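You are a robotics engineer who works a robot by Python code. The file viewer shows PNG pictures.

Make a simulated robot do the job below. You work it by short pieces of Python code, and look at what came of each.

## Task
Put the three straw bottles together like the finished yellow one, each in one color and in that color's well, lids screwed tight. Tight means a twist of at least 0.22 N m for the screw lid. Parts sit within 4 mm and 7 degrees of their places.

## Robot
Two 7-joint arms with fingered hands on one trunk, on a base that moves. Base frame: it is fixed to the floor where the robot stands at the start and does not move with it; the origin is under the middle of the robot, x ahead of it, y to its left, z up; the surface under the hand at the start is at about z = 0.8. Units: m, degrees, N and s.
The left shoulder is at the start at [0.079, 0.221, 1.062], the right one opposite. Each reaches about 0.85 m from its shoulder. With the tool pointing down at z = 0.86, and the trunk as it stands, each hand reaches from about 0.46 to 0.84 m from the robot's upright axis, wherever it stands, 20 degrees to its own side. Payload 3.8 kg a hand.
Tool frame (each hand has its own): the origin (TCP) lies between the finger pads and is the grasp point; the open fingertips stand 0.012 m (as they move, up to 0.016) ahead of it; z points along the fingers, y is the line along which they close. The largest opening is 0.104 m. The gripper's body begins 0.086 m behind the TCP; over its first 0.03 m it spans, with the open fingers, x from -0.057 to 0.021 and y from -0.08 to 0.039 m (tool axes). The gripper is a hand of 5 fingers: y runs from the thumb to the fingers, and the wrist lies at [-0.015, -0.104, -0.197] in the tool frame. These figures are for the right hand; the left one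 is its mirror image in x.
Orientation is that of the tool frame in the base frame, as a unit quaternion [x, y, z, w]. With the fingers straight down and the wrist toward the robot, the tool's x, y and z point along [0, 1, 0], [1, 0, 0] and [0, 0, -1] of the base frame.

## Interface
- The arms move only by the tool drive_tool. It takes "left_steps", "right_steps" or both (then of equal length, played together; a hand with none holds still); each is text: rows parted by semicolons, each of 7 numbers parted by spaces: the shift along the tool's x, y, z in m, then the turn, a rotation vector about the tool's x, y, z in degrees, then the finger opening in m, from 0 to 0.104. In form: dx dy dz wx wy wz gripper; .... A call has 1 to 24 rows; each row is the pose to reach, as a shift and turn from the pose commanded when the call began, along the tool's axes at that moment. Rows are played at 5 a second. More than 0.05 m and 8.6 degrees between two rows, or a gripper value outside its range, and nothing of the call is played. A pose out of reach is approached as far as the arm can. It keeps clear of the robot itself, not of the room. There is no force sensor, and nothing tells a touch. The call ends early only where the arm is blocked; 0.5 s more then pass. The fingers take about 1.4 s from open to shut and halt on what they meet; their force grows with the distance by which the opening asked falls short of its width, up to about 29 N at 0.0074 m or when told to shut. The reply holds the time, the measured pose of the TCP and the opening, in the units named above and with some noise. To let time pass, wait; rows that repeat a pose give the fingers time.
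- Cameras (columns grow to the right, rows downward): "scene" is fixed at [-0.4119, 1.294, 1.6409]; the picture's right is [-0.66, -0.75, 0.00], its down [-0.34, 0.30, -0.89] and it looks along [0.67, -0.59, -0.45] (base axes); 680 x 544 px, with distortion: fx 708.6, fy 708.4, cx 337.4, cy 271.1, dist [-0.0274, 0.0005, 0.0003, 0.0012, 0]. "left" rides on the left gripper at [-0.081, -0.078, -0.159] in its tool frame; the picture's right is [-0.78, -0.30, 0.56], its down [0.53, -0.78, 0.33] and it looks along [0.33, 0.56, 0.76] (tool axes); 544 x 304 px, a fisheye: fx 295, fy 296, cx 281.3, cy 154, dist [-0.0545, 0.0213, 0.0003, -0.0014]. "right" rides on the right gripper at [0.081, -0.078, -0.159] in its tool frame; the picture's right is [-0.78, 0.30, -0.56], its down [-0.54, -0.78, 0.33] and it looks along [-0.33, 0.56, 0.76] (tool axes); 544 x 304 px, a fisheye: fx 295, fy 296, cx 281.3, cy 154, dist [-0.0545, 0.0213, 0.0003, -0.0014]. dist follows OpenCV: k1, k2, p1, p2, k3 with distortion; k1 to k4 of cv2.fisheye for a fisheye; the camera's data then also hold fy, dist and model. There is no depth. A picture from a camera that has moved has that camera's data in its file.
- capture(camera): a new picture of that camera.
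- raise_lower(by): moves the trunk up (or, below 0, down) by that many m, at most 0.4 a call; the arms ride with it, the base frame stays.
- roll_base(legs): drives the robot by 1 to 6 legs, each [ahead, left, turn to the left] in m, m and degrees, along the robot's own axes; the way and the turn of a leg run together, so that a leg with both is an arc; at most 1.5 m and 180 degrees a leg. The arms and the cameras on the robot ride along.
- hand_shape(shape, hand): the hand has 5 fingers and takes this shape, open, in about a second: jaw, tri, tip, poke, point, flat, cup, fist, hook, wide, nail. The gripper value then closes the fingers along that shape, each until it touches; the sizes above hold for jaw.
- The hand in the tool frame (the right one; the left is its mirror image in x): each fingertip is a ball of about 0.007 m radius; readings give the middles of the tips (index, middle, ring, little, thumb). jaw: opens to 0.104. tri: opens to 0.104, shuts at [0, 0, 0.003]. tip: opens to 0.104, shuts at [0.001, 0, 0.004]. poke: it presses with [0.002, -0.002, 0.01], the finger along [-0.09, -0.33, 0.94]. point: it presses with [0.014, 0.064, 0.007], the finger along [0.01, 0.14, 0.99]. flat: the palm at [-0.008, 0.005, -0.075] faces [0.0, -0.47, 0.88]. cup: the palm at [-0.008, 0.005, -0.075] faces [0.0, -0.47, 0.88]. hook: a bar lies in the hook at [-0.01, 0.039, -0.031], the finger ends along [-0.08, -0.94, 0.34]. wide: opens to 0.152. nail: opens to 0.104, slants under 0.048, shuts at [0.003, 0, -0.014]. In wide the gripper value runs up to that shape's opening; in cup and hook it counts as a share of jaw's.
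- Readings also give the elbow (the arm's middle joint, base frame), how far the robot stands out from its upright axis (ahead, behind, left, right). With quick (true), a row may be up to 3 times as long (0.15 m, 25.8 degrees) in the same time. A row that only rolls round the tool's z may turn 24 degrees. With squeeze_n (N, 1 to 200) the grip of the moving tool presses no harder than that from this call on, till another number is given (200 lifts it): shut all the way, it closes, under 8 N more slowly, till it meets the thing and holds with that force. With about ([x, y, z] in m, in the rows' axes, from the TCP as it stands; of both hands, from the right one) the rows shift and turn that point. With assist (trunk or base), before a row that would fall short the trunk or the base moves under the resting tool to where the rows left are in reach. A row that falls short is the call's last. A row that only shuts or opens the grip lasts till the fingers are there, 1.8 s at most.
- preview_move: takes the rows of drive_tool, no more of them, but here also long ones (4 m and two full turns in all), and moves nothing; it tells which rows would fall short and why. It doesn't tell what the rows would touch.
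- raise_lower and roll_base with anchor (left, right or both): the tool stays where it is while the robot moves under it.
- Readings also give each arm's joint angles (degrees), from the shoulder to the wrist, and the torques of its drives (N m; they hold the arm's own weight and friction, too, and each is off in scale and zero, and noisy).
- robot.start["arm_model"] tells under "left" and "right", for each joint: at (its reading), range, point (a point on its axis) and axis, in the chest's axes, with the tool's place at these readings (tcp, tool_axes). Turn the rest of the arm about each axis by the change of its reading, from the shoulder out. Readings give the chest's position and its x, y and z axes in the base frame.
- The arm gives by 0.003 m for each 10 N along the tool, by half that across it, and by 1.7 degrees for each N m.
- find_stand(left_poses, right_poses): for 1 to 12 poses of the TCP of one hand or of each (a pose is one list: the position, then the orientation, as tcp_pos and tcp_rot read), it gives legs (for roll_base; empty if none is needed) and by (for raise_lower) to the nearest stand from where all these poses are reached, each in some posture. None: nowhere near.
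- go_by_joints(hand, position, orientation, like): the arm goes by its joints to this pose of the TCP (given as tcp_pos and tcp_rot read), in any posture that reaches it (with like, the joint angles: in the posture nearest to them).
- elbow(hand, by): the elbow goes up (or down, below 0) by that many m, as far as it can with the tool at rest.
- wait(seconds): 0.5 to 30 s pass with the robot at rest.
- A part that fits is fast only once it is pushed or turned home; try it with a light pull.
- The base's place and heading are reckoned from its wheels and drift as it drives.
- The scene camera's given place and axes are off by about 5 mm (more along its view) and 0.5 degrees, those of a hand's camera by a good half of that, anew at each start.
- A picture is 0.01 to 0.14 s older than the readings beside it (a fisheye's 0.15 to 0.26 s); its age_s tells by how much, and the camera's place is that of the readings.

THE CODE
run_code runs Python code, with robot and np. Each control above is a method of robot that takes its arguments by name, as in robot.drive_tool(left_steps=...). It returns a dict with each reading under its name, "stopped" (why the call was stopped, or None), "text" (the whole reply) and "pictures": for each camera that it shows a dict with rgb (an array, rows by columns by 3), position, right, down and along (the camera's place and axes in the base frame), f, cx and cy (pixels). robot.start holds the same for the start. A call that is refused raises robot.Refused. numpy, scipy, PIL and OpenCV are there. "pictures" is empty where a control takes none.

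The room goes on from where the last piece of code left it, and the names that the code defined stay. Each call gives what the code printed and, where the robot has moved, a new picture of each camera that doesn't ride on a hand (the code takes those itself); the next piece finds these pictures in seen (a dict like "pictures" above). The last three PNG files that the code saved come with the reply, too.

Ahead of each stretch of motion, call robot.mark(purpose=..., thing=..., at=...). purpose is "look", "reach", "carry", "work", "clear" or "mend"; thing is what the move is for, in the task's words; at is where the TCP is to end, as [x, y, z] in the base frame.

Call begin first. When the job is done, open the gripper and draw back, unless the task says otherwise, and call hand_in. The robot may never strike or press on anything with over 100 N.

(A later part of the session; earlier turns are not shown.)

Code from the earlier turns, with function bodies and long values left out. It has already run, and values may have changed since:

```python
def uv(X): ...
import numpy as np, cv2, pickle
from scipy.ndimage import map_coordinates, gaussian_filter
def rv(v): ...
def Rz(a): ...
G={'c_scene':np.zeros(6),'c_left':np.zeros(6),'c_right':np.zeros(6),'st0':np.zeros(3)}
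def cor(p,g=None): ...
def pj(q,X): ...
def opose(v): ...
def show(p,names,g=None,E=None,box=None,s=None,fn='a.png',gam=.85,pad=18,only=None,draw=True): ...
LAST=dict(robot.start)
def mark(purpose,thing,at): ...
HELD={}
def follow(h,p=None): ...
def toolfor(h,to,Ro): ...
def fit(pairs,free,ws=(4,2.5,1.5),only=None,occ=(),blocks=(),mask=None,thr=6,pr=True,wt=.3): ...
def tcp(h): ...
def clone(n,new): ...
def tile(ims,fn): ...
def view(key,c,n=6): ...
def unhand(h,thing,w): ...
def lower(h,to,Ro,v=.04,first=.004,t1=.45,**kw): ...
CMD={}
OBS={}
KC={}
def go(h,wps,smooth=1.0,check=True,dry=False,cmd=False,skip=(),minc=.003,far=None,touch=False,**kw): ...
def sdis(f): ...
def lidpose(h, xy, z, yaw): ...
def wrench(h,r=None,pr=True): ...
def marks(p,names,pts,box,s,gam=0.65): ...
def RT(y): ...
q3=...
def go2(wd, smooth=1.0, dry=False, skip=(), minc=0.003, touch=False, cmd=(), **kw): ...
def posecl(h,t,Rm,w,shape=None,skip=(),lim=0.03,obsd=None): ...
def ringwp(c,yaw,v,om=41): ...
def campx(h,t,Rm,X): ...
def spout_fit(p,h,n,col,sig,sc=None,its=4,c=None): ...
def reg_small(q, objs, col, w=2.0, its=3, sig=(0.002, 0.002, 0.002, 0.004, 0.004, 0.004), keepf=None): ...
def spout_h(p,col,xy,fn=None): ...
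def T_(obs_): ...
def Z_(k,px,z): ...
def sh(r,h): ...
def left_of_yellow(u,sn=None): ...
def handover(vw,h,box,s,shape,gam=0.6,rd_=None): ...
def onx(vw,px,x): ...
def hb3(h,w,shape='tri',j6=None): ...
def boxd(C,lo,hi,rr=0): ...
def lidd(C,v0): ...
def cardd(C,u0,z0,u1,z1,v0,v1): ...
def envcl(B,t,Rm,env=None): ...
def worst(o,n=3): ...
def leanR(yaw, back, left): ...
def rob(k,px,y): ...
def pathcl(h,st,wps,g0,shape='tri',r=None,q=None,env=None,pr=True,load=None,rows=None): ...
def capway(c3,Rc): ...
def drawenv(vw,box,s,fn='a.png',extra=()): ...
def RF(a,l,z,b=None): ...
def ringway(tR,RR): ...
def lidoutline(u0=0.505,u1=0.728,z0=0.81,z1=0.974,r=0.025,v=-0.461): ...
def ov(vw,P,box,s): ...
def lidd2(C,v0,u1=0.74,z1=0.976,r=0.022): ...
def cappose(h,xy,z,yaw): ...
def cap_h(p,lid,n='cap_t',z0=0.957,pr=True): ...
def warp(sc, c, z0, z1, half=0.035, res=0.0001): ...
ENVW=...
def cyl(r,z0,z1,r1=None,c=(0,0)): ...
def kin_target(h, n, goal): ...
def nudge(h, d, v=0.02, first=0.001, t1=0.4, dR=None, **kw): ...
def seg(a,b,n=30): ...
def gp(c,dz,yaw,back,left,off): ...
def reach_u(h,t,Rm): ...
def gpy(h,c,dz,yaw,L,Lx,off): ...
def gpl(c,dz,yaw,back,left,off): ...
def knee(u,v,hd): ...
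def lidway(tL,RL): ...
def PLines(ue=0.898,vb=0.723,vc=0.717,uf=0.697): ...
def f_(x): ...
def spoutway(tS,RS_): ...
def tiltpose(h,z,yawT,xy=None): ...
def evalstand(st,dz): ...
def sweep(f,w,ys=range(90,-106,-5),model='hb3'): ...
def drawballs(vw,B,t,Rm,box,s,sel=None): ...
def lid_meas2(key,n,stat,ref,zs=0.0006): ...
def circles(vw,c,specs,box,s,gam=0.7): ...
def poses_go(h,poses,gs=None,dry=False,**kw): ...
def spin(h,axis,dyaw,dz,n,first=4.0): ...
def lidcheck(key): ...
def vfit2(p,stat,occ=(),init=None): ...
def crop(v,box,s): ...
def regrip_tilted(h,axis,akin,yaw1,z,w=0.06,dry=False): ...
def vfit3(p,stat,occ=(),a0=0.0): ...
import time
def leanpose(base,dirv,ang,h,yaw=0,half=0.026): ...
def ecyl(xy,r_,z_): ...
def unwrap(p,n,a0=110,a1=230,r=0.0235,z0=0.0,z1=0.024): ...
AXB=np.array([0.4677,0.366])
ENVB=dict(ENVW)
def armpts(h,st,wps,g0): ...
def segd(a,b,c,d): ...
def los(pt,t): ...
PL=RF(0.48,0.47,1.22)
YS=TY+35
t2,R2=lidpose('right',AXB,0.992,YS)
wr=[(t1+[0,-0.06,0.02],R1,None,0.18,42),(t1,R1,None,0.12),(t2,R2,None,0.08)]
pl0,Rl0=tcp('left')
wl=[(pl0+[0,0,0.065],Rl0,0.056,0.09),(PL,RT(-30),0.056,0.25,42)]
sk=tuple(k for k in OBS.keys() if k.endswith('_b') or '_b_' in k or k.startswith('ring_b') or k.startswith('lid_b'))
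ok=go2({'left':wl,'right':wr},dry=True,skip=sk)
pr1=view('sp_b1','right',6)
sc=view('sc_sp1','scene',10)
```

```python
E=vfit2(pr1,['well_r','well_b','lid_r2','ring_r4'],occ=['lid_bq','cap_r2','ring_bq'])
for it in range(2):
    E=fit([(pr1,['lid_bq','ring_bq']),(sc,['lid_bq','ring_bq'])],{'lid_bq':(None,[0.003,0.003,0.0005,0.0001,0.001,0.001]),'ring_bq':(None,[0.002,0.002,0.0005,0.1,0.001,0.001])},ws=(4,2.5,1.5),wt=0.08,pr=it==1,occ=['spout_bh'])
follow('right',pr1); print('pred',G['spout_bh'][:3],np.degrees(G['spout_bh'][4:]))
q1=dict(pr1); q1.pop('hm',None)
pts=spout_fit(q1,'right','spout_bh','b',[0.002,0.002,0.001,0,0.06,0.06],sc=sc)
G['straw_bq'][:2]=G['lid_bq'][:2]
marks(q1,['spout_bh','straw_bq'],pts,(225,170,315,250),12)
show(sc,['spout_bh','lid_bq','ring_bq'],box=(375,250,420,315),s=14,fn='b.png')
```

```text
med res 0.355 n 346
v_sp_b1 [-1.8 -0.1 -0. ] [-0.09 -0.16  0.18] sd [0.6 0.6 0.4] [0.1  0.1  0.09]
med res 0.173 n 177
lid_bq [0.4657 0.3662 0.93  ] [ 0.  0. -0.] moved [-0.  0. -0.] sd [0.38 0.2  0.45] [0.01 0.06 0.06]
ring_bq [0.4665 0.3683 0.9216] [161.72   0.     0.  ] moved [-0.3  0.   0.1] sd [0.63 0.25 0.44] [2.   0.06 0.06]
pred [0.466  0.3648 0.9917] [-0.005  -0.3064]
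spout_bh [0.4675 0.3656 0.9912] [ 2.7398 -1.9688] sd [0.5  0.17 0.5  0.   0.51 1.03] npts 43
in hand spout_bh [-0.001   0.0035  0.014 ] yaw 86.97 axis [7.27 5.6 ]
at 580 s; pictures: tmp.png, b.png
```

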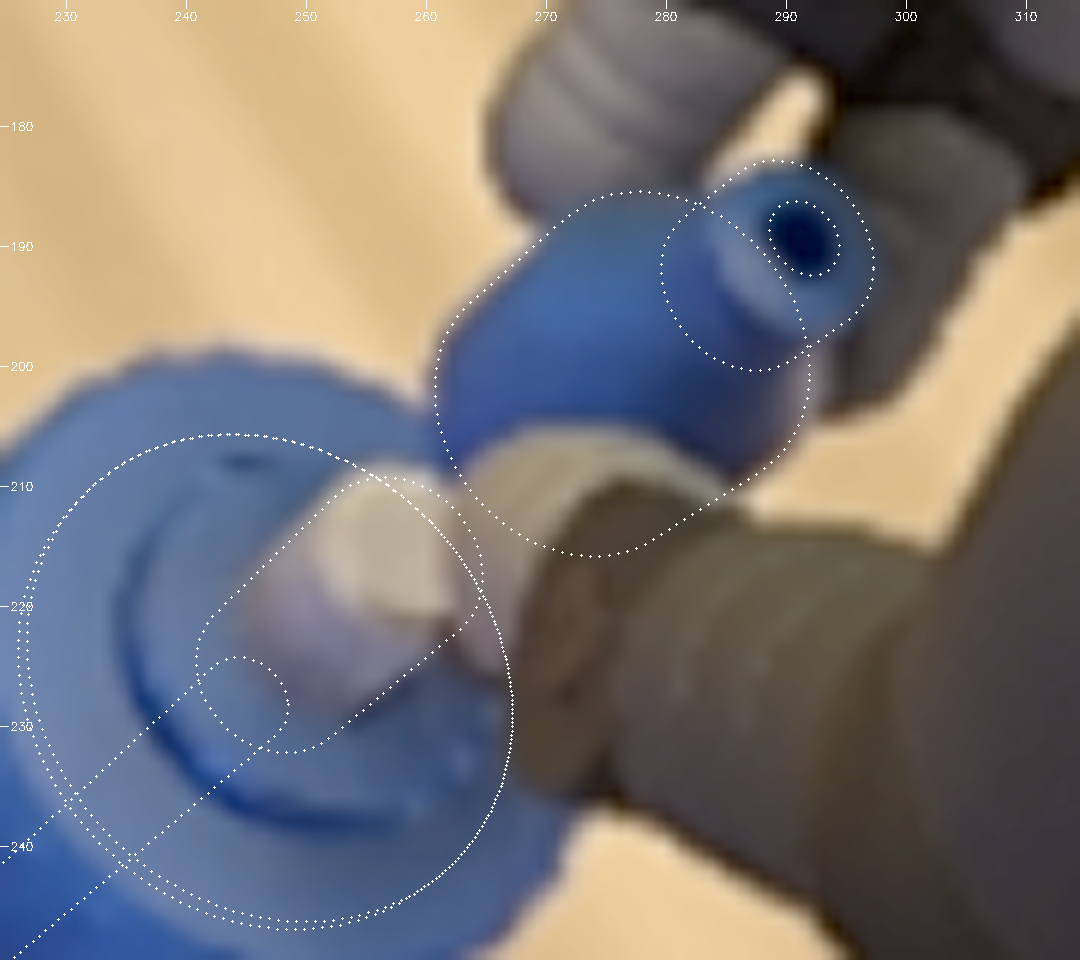

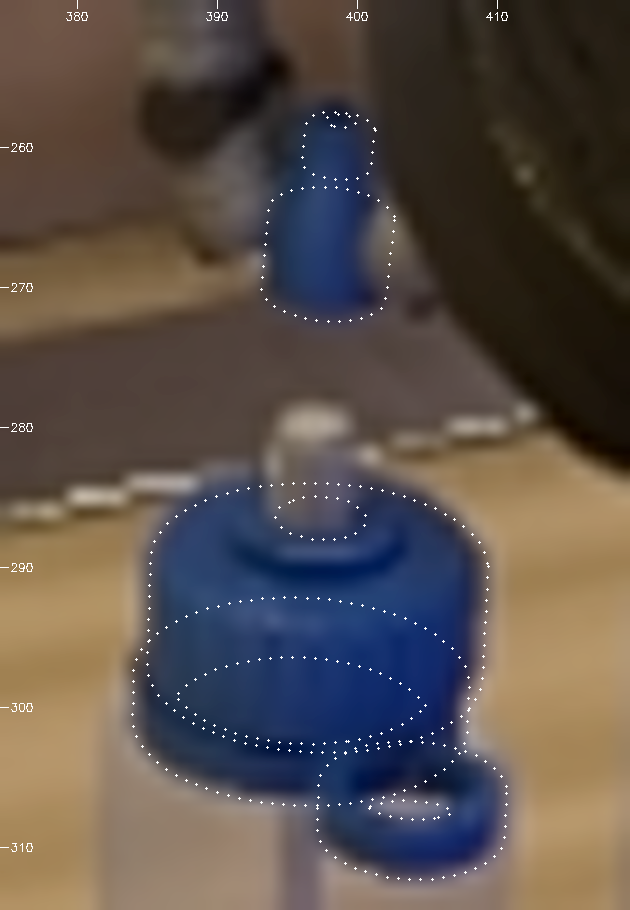

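```python
print(G['d_straw'],G['d_spout'],G['straw_bq'])
def stubfit(p,xy0,z=0.969,angs=np.arange(90,330,10),pr=True):
    cam=cor(p); im=gaussian_filter(p['rgb'].astype(float)[...,0],0.4)
    xy=np.array(xy0,float); r0=0.005
    for it in range(4):
        c=pj(cam,np.r_[xy,z][None])[0]; A=np.radians(np.arange(0,360,3))
        ring=pj(cam,np.c_[xy[0]+r0*np.cos(A),xy[1]+r0*np.sin(A),z+0*A])
        an=np.degrees(np.arctan2(ring[:,1]-c[1],ring[:,0]-c[0]))%360; rr=np.linalg.norm(ring-c,axis=1)
        rows=[];pts=[]
        for a in angs:
            rm=np.interp(a,an,rr,period=360); d=np.array([np.cos(np.radians(a)),np.sin(np.radians(a))])
            rs=np.arange(rm-2.5,rm+2.5,0.1); v=map_coordinates(im,[c[1]+rs*d[1],c[0]+rs*d[0]],order=3); g_=np.gradient(v)
            j=g_.argmin()
            if 0<j<len(rs)-1 and g_[j]<-1.0: rows.append([d[0],d[1],1,rs[j]-rm]); pts.append(c+rs[j]*d)
        rows=np.array(rows); sol=np.linalg.lstsq(np.vstack([rows[:,:3],[0,0,1.0]]),np.r_[rows[:,3],0],rcond=None)[0]
        J=np.c_[pj(cam,np.r_[xy+[1e-3,0],z][None])[0]-c,pj(cam,np.r_[xy+[0,1e-3],z][None])[0]-c]
        xy=xy+np.linalg.solve(J,sol[:2])*1e-3
    if pr: print('stub',xy,'dr px',sol[2].round(2),len(rows))
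    return xy,np.array(pts)
xs,pts=stubfit(pr1,G['lid_bq'][:2])
G['straw_bq'][:2]=xs
marks(q1,['straw_bq'],pts,(225,170,315,250),12)
```

```text
[0.0182 0.002  0.0059 0.0222 0.0033 0.113 ] [0.009  0.0126 0.0049 0.0276 0.0022 0.0091 0.0001] [ 0.4657  0.3662  0.9465  0.     -0.0011  0.0009]
stub [0.4663 0.3676] dr px 0.42 23
at 580 s; pictures: tmp.png
```

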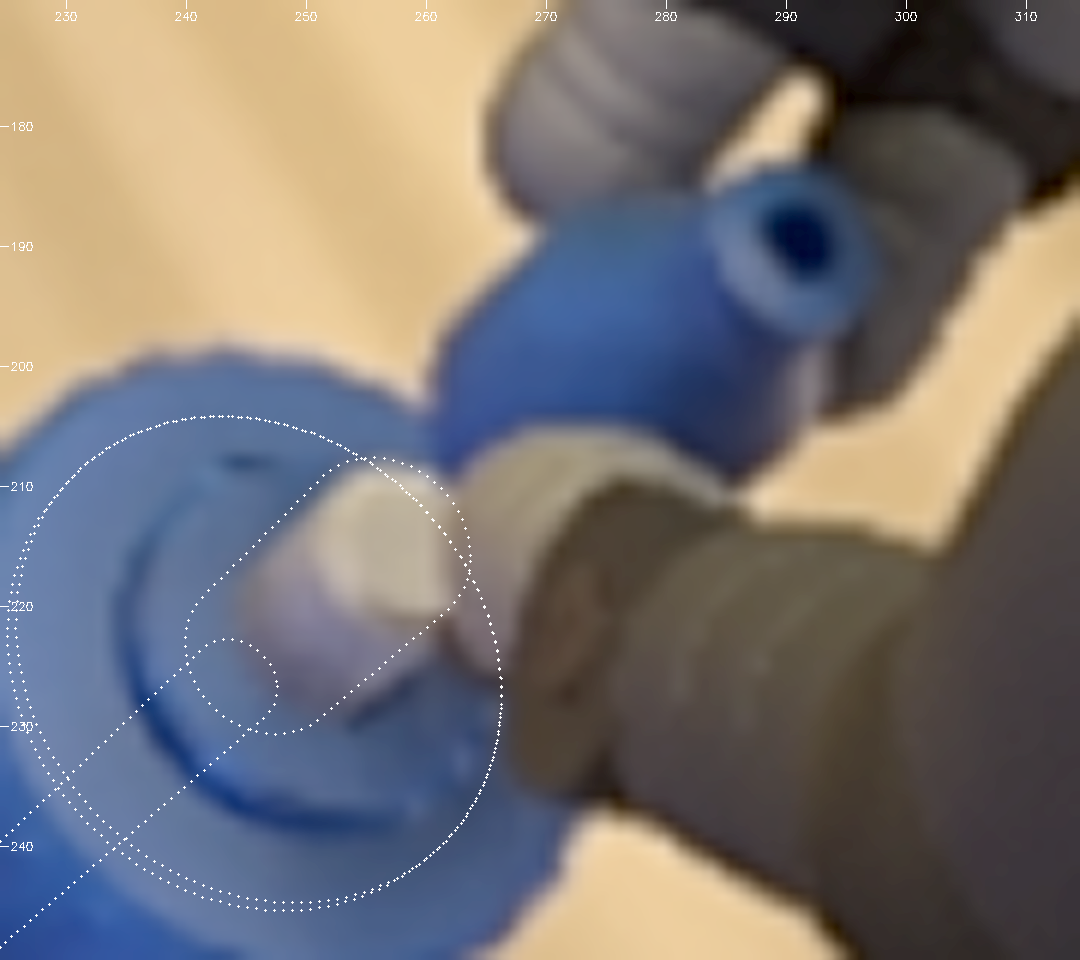

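```python
SB=np.array([0.4662,0.3669]); G['straw_bq'][:2]=SB
t3,R3=lidpose('right',SB,0.9745,YS)
mark('carry','blue spout',t3)
r=go('right',[(t3,R3,None,0.04,15)],check=False,far=False)
time.sleep(0.4)
pr2=view('sp_b2','right',8)
sc2=view('sc_sp2','scene',16)
G[pr2['vk']]=G[pr1['vk']].copy()
E=vfit2(pr2,['well_r','well_b','lid_r2','ring_r4','lid_bq','ring_bq'],occ=['spout_bh','cap_r2'])
follow('right',pr2); print('pred',G['spout_bh'][:3],np.degrees(G['spout_bh'][4:]))
q2=dict(pr2); q2.pop('hm',None)
pts=spout_fit(q2,'right','spout_bh','b',[0.001,0.001,0.0005,0,0.03,0.03],sc=sc2)
marks(q2,['spout_bh','straw_bq','lid_bq'],pts,(225,170,315,250),12)
show(sc2,['spout_bh','straw_bq'],box=(382,258,412,298),s=22,fn='b.png')
```

```text
right t=581.4 tcp [0.4632 0.3657 0.9879] yaw 16.78 tilt [2.92 8.44] grip 0.0131 q [105.1, -4.5, -92.7, 87.2, 56.1, -72.7, 85.7] tq [15.16, 0.58, 8.7, -1.3, -0.72, 0.12, 0.01]
   actual-aim uvz mm [ 1.   1.3 -0.2] deg [-0.24  0.22  0.29] | actual-cmd [-0.1  0.  -0.2] [-0.22 -0.04  0.25] elbow [0.3383, -0.0448, 1.1845]
med res 0.407 n 422
v_sp_b2 [-1.7  0.1  0.2] [-0.21 -0.15  0.  ] sd [0.5 0.4 0.4] [0.09 0.1  0.08]
pred [0.4666 0.368  0.975 ] [-0.145   0.0344]
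spout_bh [0.4661 0.3683 0.9745] [0.5067 1.1041] sd [0.36 0.2  0.37 0.   0.55 0.82] npts 32
in hand spout_bh [-0.0007  0.0031  0.0145] yaw 86.89 axis [6.33 6.43]
at 581 s; pictures: scene, tmp.png, b.png
```

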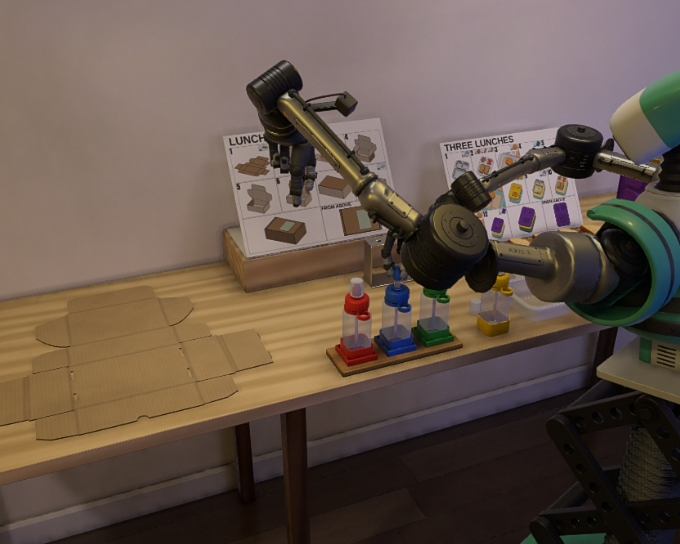

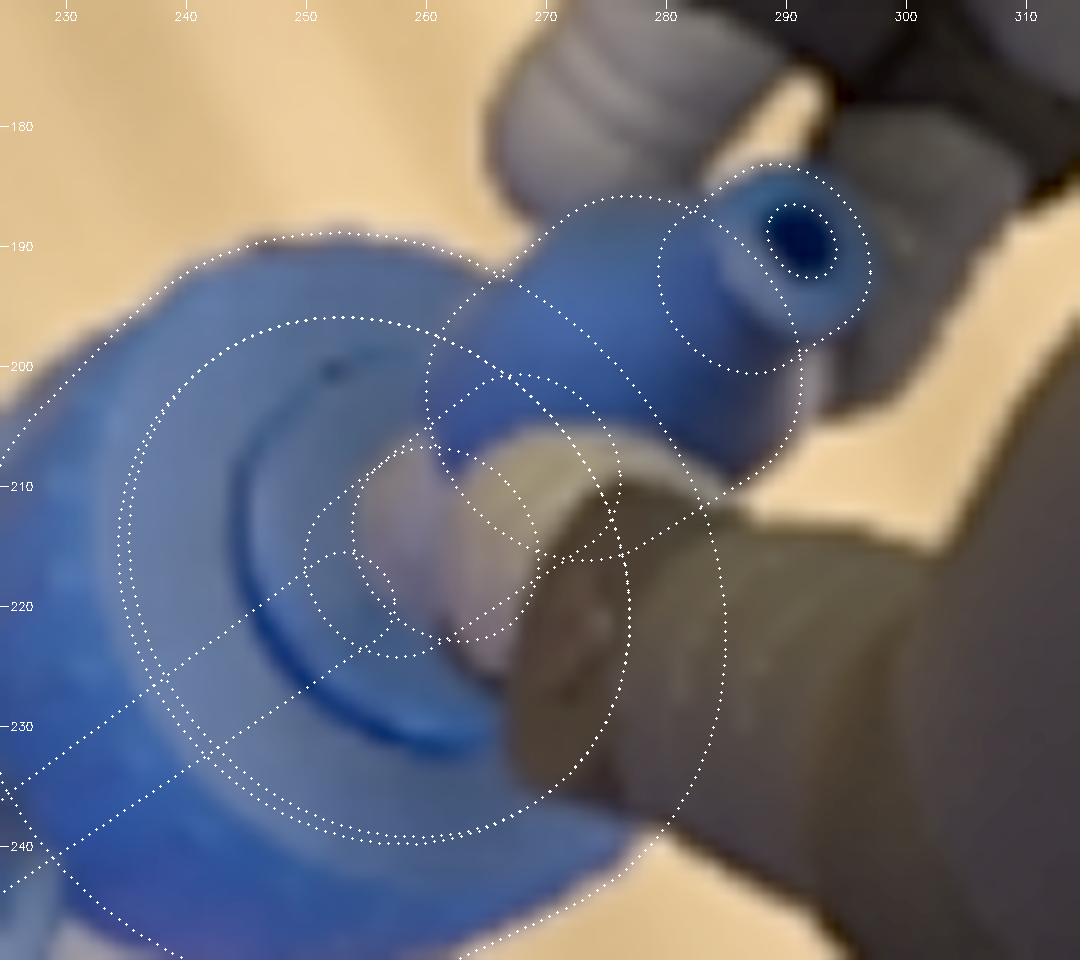

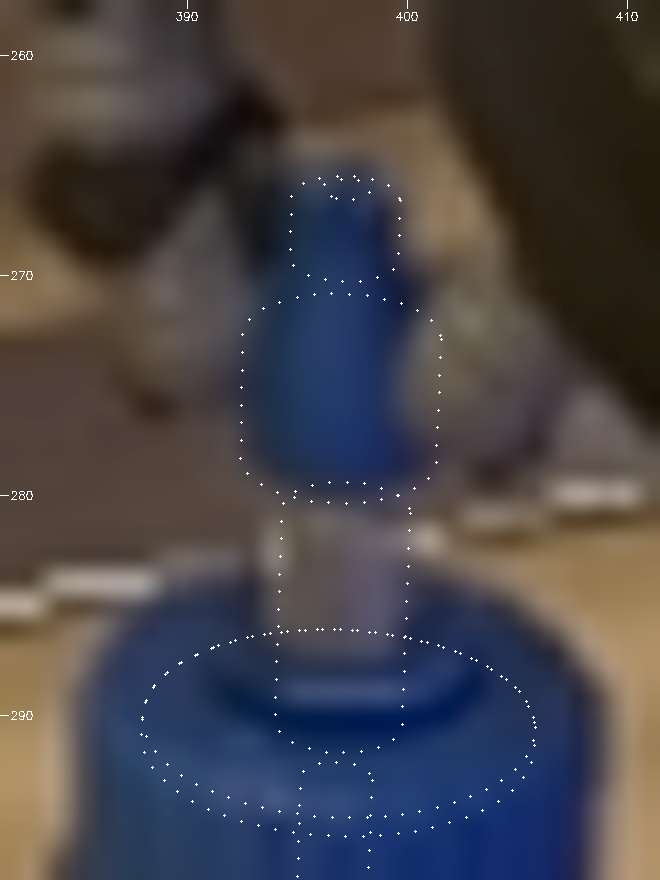

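```python
SB=np.array([0.4665,0.3676])
Ro,to=opose(G['spout_bh']); yo=np.degrees(np.arctan2(Ro[1,0],Ro[0,0]))
Rt=rv(np.r_[G['spout_bh'][4:]*0.4,0])@Rz(yo)
print(wrench('right'))
tt_,_=toolfor('right',np.r_[SB,0.956],Rt)
mark('work','blue spout',tt_)
r=lower('right',np.r_[SB,0.9485],Rt,v=0.025,first=0.003,check=False,touch=True,far=False)
print(wrench('right'))
time.sleep(0.4)
pr3=view('sp_b3','right',8)
sc3=view('sc_sp3','scene',16)
G[pr3['vk']]=G[pr2['vk']].copy()
E=vfit2(pr3,['well_r','well_b','lid_r2','ring_r4','lid_bq','ring_bq'],occ=['spout_bh','cap_r2'])
follow('right',pr3); print('pred',G['spout_bh'][:3],np.degrees(G['spout_bh'][4:]))
q3=dict(pr3); q3.pop('hm',None)
clone('spout_bh','spout_bq'); G['spout_bq']=np.r_[SB,0.956,0,0,0]
marks(q3,['spout_bq','lid_bq'],np.zeros((0,2)),(225,160,325,250),11)
show(sc3,['spout_bq','lid_bq'],box=(378,262,416,306),s=20,fn='b.png')
```

```text
Traceback (most recent call last):
  File "code430", line 4, in <module>
    print(wrench('right'))
          ~~~~~~^^^^^^^^^
  File "code125", line 15, in wrench
    r=r or LAST; d=np.array([r[h+'_joint torques'][j]-gfeat(h,r,j)@GM[h][j][0] for j in range(7)]); s=np.array([x[1] for x in GM[h]])
                                                                   ~~^^^
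KeyError: 'right'
at 581 s; pictures: none, as the robot has not moved
```

```python
mark('work','blue spout',tt_)
r=lower('right',np.r_[SB,0.9485],Rt,v=0.025,first=0.003,check=False,touch=True,far=False)
time.sleep(0.4)
pr3=view('sp_b3','right',8)
sc3=view('sc_sp3','scene',16)
G[pr3['vk']]=G[pr2['vk']].copy()
E=vfit2(pr3,['well_r','well_b','lid_r2','ring_r4','lid_bq','ring_bq'],occ=['spout_bh','cap_r2'])
follow('right',pr3); print('pred',G['spout_bh'][:3],np.degrees(G['spout_bh'][4:]))
q3=dict(pr3); q3.pop('hm',None)
clone('spout_bh','spout_bq'); G['spout_bq']=np.r_[SB,0.956,0,0,0]
marks(q3,['spout_bq','lid_bq'],np.zeros((0,2)),(225,160,325,250),11)
show(sc3,['spout_bq','lid_bq'],box=(378,262,416,306),s=20,fn='b.png')
```

```text
Traceback (most recent call last):
  File "code431", line 1, in <module>
    mark('work','blue spout',tt_)
                             ^^^
NameError: name 'tt_' is not defined
at 581 s; pictures: none, as the robot has not moved
```

```python
tt_,_=toolfor('right',np.r_[SB,0.956],Rt)
mark('work','blue spout',tt_)
r=lower('right',np.r_[SB,0.9485],Rt,v=0.025,first=0.003,check=False,touch=True,far=False)
time.sleep(0.4)
pr3=view('sp_b3','right',8)
sc3=view('sc_sp3','scene',16)
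G[pr3['vk']]=G[pr2['vk']].copy()
E=vfit2(pr3,['well_r','well_b','lid_r2','ring_r4','lid_bq','ring_bq'],occ=['spout_bh','cap_r2'])
follow('right',pr3); print('pred',G['spout_bh'][:3],np.degrees(G['spout_bh'][4:]))
q3=dict(pr3); q3.pop('hm',None)
clone('spout_bh','spout_bq'); G['spout_bq']=np.r_[SB,0.956,0,0,0]
marks(q3,['spout_bq','lid_bq'],np.zeros((0,2)),(225,160,325,250),11)
show(sc3,['spout_bq','lid_bq'],box=(378,262,416,306),s=20,fn='b.png')
```

```text
right t=583.8 tcp [0.463  0.3651 0.9668] yaw 16.56 tilt [3.72 8.41] grip 0.0155 q [100.4, -4.5, -92.5, 87.6, 50.7, -73.7, 86.2] tq [10.37, -1.31, 4.68, -0.38, 0.52, 0.07, -0.05]
   actual-aim uvz mm [0.7 0.  4.2] deg [ 0.22  0.23 -0.27] | actual-cmd [-0.3 -0.1  4.8] [ 0.17 -0.04 -0.08] elbow [0.3375, -0.045, 1.1613]
med res 0.328 n 447
v_sp_b3 [-1.9 -0.9  0.1] [-0.18 -0.15  0.14] sd [0.4 0.4 0.3] [0.08 0.09 0.07]
pred [0.466  0.3665 0.9533] [0.3872 0.3575]
at 584 s; pictures: scene, tmp.png, b.png
```

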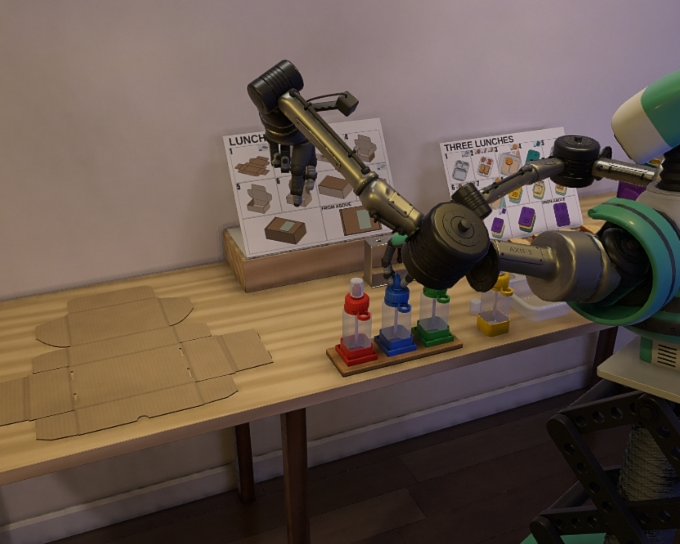

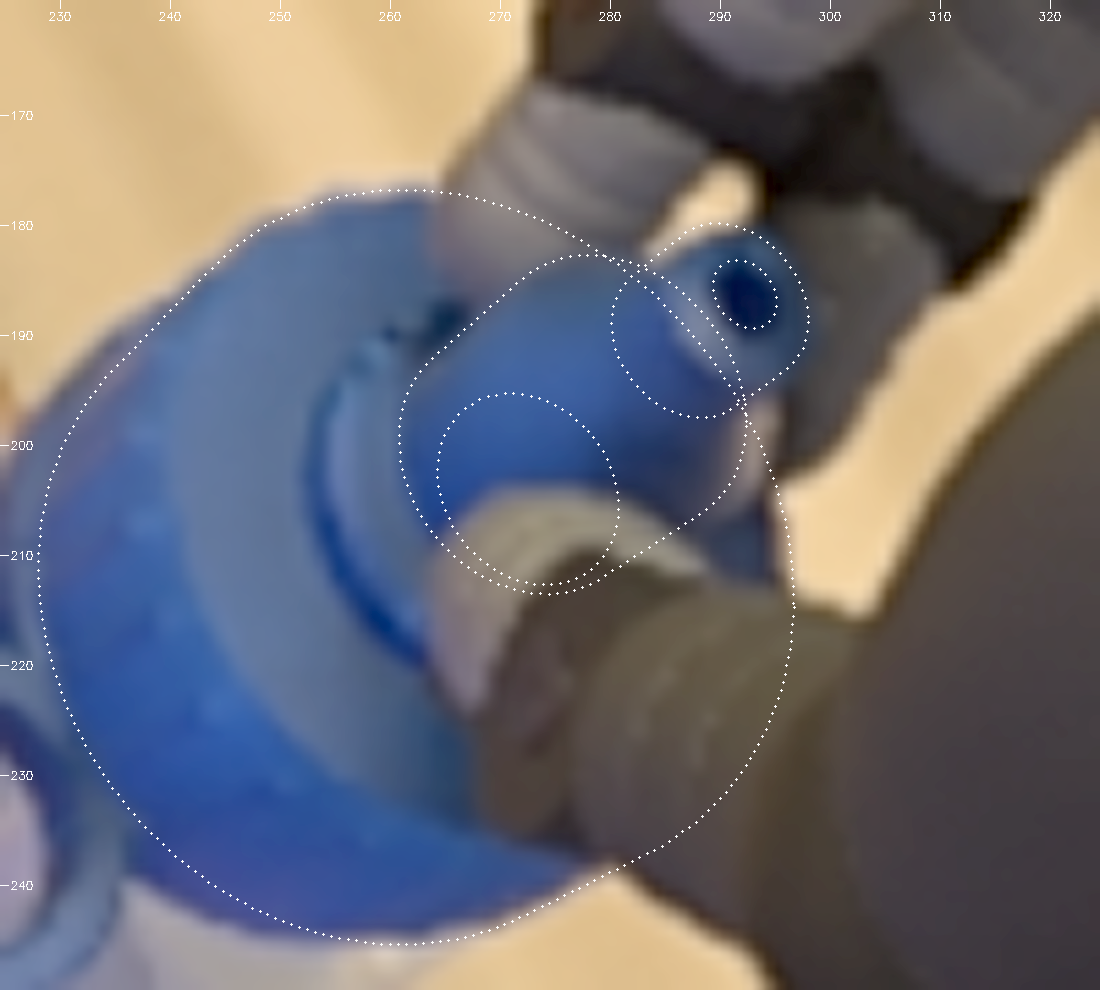

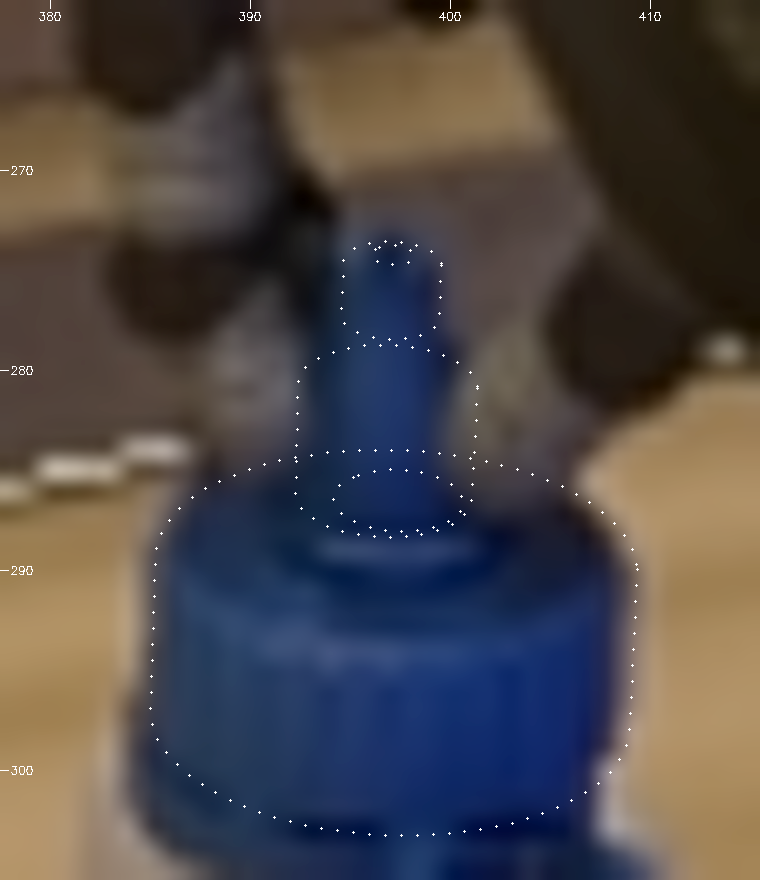

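```python
G['spout_bh']=np.r_[SB,0.9565,G['spout_bh'][3],0,0]
pts=spout_fit(q3,'right','spout_bh','b',[0.0005,0.0005,0.003,0,0.005,0.005],sc=sc3)
pts=spout_fit(q3,'right','spout_bh','b',[0.002,0.002,0.003,0,0.005,0.005],sc=sc3)
ims=[warp(sc3,c,0.925,0.995,0.03,0.0001) for c in [G['lid_r2'][:2],G['lid_bq'][:2]]]
ims=[np.clip(255*(i/255.)**0.6,0,255).astype('uint8') for i in ims]
for i in ims:
    for z in [0.9836,0.956]: i[int((0.995-z)/0.0001),::6]=255
tile(ims,'a.png')
print(LAST['right_fingertips'],LAST['right_joint torques'])
```

```text
spout_bh [0.4672 0.3672 0.9552] [ 0.2081 -0.0439] sd [0.35 0.16 0.45 0.   0.27 0.28] npts 22
in hand spout_bh [-0.0002  0.0047  0.0129] yaw 86.92 axis [6.62 6.1 ]
spout_bh [0.4682 0.367  0.9541] [ 0.3535 -0.1437] sd [0.49 0.18 0.58 0.   0.27 0.28] npts 24
in hand spout_bh [-0.0008  0.0055  0.014 ] yaw 86.91 axis [6.51 5.96]
[[0.0093, 0.015, 0.0038], [-0.0089, 0.0125, 0.0019], [-0.0248, -0.0047, -0.065], [-0.0366, -0.0067, -0.0709], [-0.0002, -0.0083, 0.0011]] [10.37, -1.31, 4.68, -0.38, 0.52, 0.07, -0.05]
at 584 s; pictures: a.png
```

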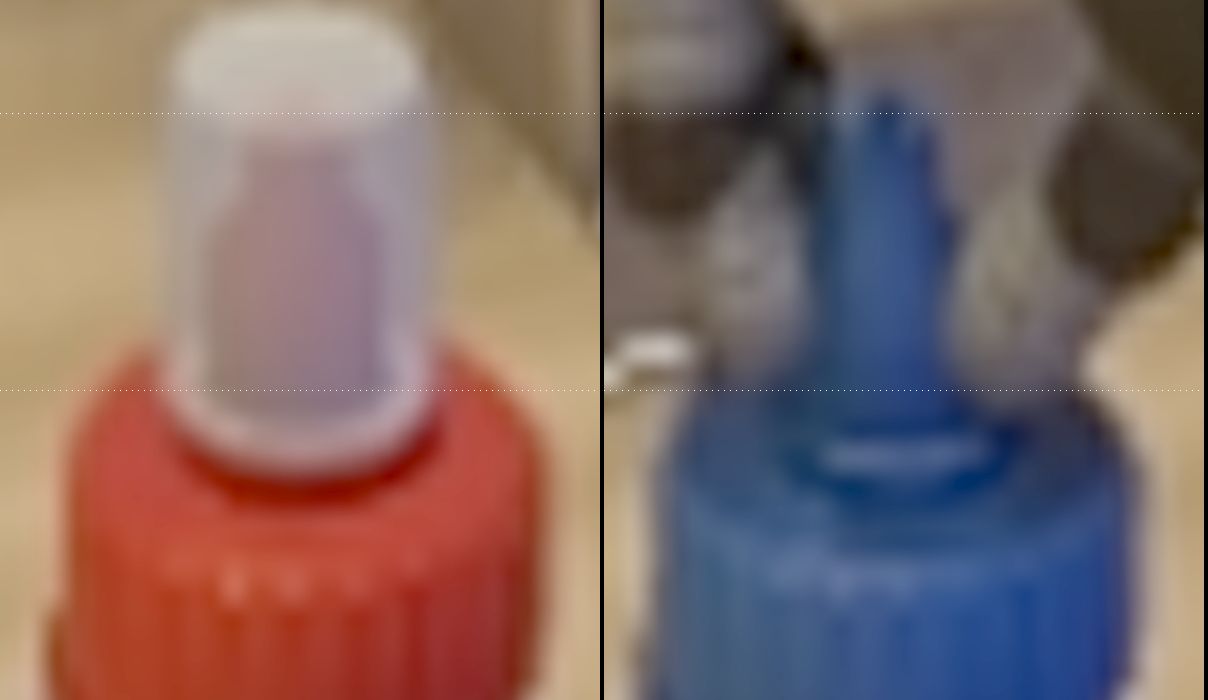

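```python
G['spout_bq']=np.r_[SB,0.956,0,0,0]
print(G['cap_2'],uv(G['cap_2'][:3]),G['lid_y'],uv(G['lid_y'][:3]),G['d_cap'],G['zt'])
ENVB['blue_spout']=ecyl(SB,0.009,0.969); ENVB['blue_tip']=ecyl(SB,0.005,0.984)
ENVB['yel_body']=ecyl(G['lid_y'][:2],0.036,0.905)
p0,R0=tcp('right')
C2=G['cap_2'][:3].copy()
for yw in [60,75,90,100,110,120]:
    Rg=RT(yw); tg=np.r_[C2[:2],0.8+0.022]
    wps=[(p0+[0,0,0.05],R0,0.034,0.1),(np.r_[0.47,0.22,1.04],RT((yw+35)/2),0.038,0.2,42),(np.r_[C2[:2]+[0.01,0],1.0],Rg,0.038,0.2,42),(tg+[0,0,0.05],Rg,0.038,0.15),(tg,Rg,0.038,0.1)]
    print(yw); o=pathcl('right',(p0,R0),wps,0.034,'tri',env=ENVB)
    print('    ',posecl('right',tg,Rg,0.038,'tri',skip=('cap_2',)))
```

```text
[0.4545 0.1136 0.8002 0.     0.     0.    ] [0.395  0.252  0.8002] [0.3823 0.1412 0.9163 0.     0.     0.    ] [0.3178 0.2552 0.9163] [0.0132 0.0305 0.012  0.0034 0.01  ] [0.8002]
60
   18 rows [(3, 'blue_lid', 'thumb', 0), (4, 'blue_spout', 'finger', 0), (8, 'blue_stub', 'finger', 0), (8, 'blue_tip', 'finger', 0)] q [ 81.  44. -95. 117.  46. -52.  45.] elbow [ 0.353 -0.169  1.082] ikerr 0.0003
     {'yel_cap': (16, 'cam'), 'yel_lid': (15, 'wrist'), 'lunch': (27, 'thumb')}
75
   18 rows [(3, 'blue_lid', 'thumb', 0), (4, 'blue_spout', 'finger', 0), (8, 'blue_stub', 'finger', 0), (8, 'blue_tip', 'finger', 0)] q [ 81.  45. -94. 113.  60. -45.  21.] elbow [ 0.352 -0.174  1.085] ikerr 0.0003
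     {'yel_lid': (24, 'palm'), 'lunch': (23, 'thumb')}
90
   19 rows [(3, 'blue_lid', 'thumb', 0), (4, 'blue_spout', 'finger', 0), (8, 'blue_stub', 'finger', 0), (8, 'blue_tip', 'finger', 0)] q [ 82.  44. -93. 108.  79. -43.  -7.] elbow [ 0.354 -0.17   1.085] ikerr 0.0003
     {'yel_lid': (26, 'palm'), 'lunch': (22, 'thumb')}
100
   20 rows [(3, 'blue_lid', 'thumb', 0), (4, 'blue_spout', 'finger', 0), (8, 'blue_stub', 'finger', 0), (8, 'blue_tip', 'finger', 0)] q [ 82.  43. -92. 104.  90. -45. -25.] elbow [ 0.356 -0.163  1.084] ikerr 0.0003
     {'yel_lid': (23, 'finger'), 'lunch': (23, 'thumb')}
110
   21 rows [(3, 'blue_lid', 'thumb', 0), (4, 'blue_spout', 'finger', 0), (8, 'blue_stub', 'finger', 0), (8, 'blue_tip', 'finger', 0)] q [ 82.  41. -92.  99.  99. -50. -41.] elbow [ 0.359 -0.152  1.083] ikerr 0.0003
     {'yel_lid': (18, 'finger'), 'lunch': (24, 'thumb')}
120
   22 rows [(3, 'blue_lid', 'thumb', 0), (4, 'blue_spout', 'finger', 0), (8, 'blue_stub', 'finger', 0), (8, 'blue_tip', 'finger', 0)] q [ 82.  38. -91.  94. 106. -55. -54.] elbow [ 0.362 -0.139  1.081] ikerr 0.0003
     {'yel_cap': (30, 'finger'), 'yel_lid': (13, 'finger'), 'lunch': (26, 'thumb')}
at 584 s; pictures: none, as the robot has not moved
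```

```python
ENVY=dict(ENVW); ENVY['yel_body']=ENVB['yel_body']
yw=80; Rg=RT(yw); tg=np.r_[C2[:2],0.8+0.022]
def capwps(p0,R0): return [(p0+[0,0,0.055],R0,0.034,0.1),(np.r_[0.475,0.24,1.04],RT(60),0.038,0.22,42),(np.r_[C2[:2]+[0.012,0.005],0.99],Rg,0.038,0.22,42),(tg+[0.003,0,0.09],Rg,0.038,0.2),(tg+[0,0,0.045],Rg,0.038,0.12)]
o=pathcl('right',(p0,R0),capwps(p0,R0),0.034,'tri',env=ENVY)
print(go('right',capwps(p0,R0),dry=True,skip=sk+('cap_2',)))
```

```text
15 rows [(32, 'cap_gg', 'thumb', 5), (33, 'yel_lid', 'palm', 15), (34, 'yel_body', 'finger', 14), (42, 'bottle_g_lid', 'thumb', 0)] q [ 87.  46. -93. 114.  72. -47.  12.] elbow [ 0.355 -0.178  1.107] ikerr 0.0003
   clear: {} elbow end [ 0.27  -0.291  1.107] q [ 87.  46. -93. 114.  72. -47.  12.] ikerr 0.0002
16 rows: every row is in reach
True
at 584 s; pictures: scene
```

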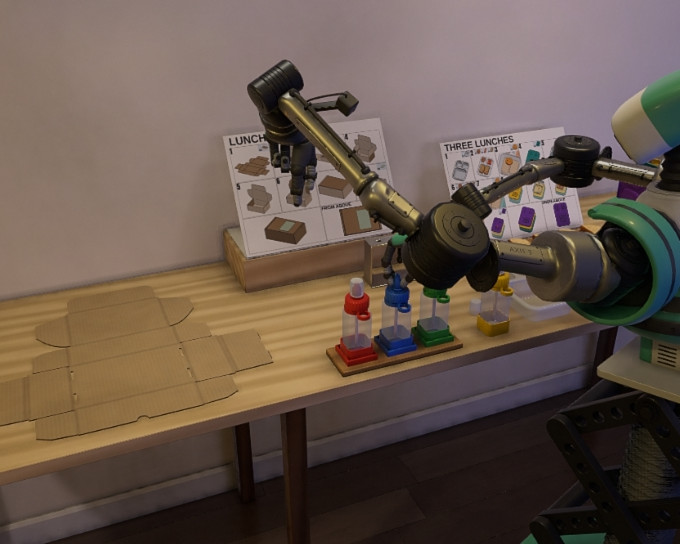

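```python
print(sdis(unhand)[:1500]); print(KC['right'][0],CMD['right'][0],tcp('right')[0])
```

```text
tcp h call1 UNPACK_SEQUENCE:2 STORE_FAST_STORE_FAST:p0, R0 mark #'clear' LOAD_FAST_LOAD_FAST:thing, p0 call3 POP_TOP: play h np .array|self #0 #0 #0 #0 #0 #0 w BUILD_LIST:7 BUILD_LIST:1 call1 BUILD_MAP:1 call1 POP_TOP: RETURN_CONST:None
[0.4633 0.3651 0.962 ] [0.4624 0.3653 0.9626] [0.4618 0.3641 0.9674]
at 584 s; pictures: none, as the robot has not moved
```

```python
pk,Rk=KC['right']; up=(pk+[0,0,0.0045],Rk)
mark('clear','blue spout',tcp('right')[0])
r=poses_go('right',[up,up],gs=[0.0,0.034])
HELD.pop('right',None)
p0,R0=tcp('right')
mark('reach','clear cap',tg+[0,0,0.045])
r=go('right',capwps(p0,R0),skip=sk+('cap_2',),squeeze_n=15)
time.sleep(0.4)
pc1=view('cap_b1','right',8)
sc4=view('sc_cap1','scene',16)
show(pc1,['cap_2','lid_y','ring_y','boot_y','well_g','lid_g2','ring_g2','well_b'],box=(0,0,544,304),s=3,fn='a.png')
ims=[warp(sc4,c,0.905,0.995,0.03,0.0001) for c in [G['lid_r2'][:2],G['lid_bq'][:2]]]
ims=[np.clip(255*(i/255.)**0.7,0,255).astype('uint8') for i in ims]
for i in ims:
    for z in [0.9836,0.956]: i[int((0.995-z)/0.0001),::6]=255
tile(ims,'b.png')
```

```text
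right t=585.4 tcp [0.4613 0.3643 0.9665] yaw 16.79 tilt [3.71 8.16] grip 0.0355 q [100.4, -4.6, -92.4, 87.6, 50.9, -73.8, 86.0] tq [15.05, -0.32, 8.39, -0.59, -0.82, 0.28, -0.01]
   actual-cmd mm [-2.  -0.9 -0.1] deg [-0.12 -0.11  0.13] stopped None tips [[0.0092, 0.024, 0.0045], [-0.0099, 0.025, 0.0048], [-0.0246, -0.0074, -0.0582], [-0.0365, -0.008, -0.0634], [-0.0002, -0.0256, 0.0022]]
   clear: {} elbow end [ 0.271 -0.292  1.106] q [ 87.  47. -93. 115.  71. -47.  12.] ikerr 0.0003
right t=588.8 tcp [0.4541 0.1138 0.8671] yaw 61.33 tilt [ 0.04 -0.2 ] grip 0.0359 q [84.5, 46.5, -89.8, 114.9, 70.3, -49.0, 12.0] tq [13.39, 0.3, 8.31, 0.69, 0.01, 0.85, 0.09]
   actual-aim uvz mm [-0.5  0.1  0.1] deg [-0.18 -0.1  -0.17] | actual-cmd [-0.5  0.1  0.1] [-0.18 -0.1  -0.17] elbow [0.267, -0.2934, 1.0974]
at 589 s; pictures: scene, a.png, b.png
```

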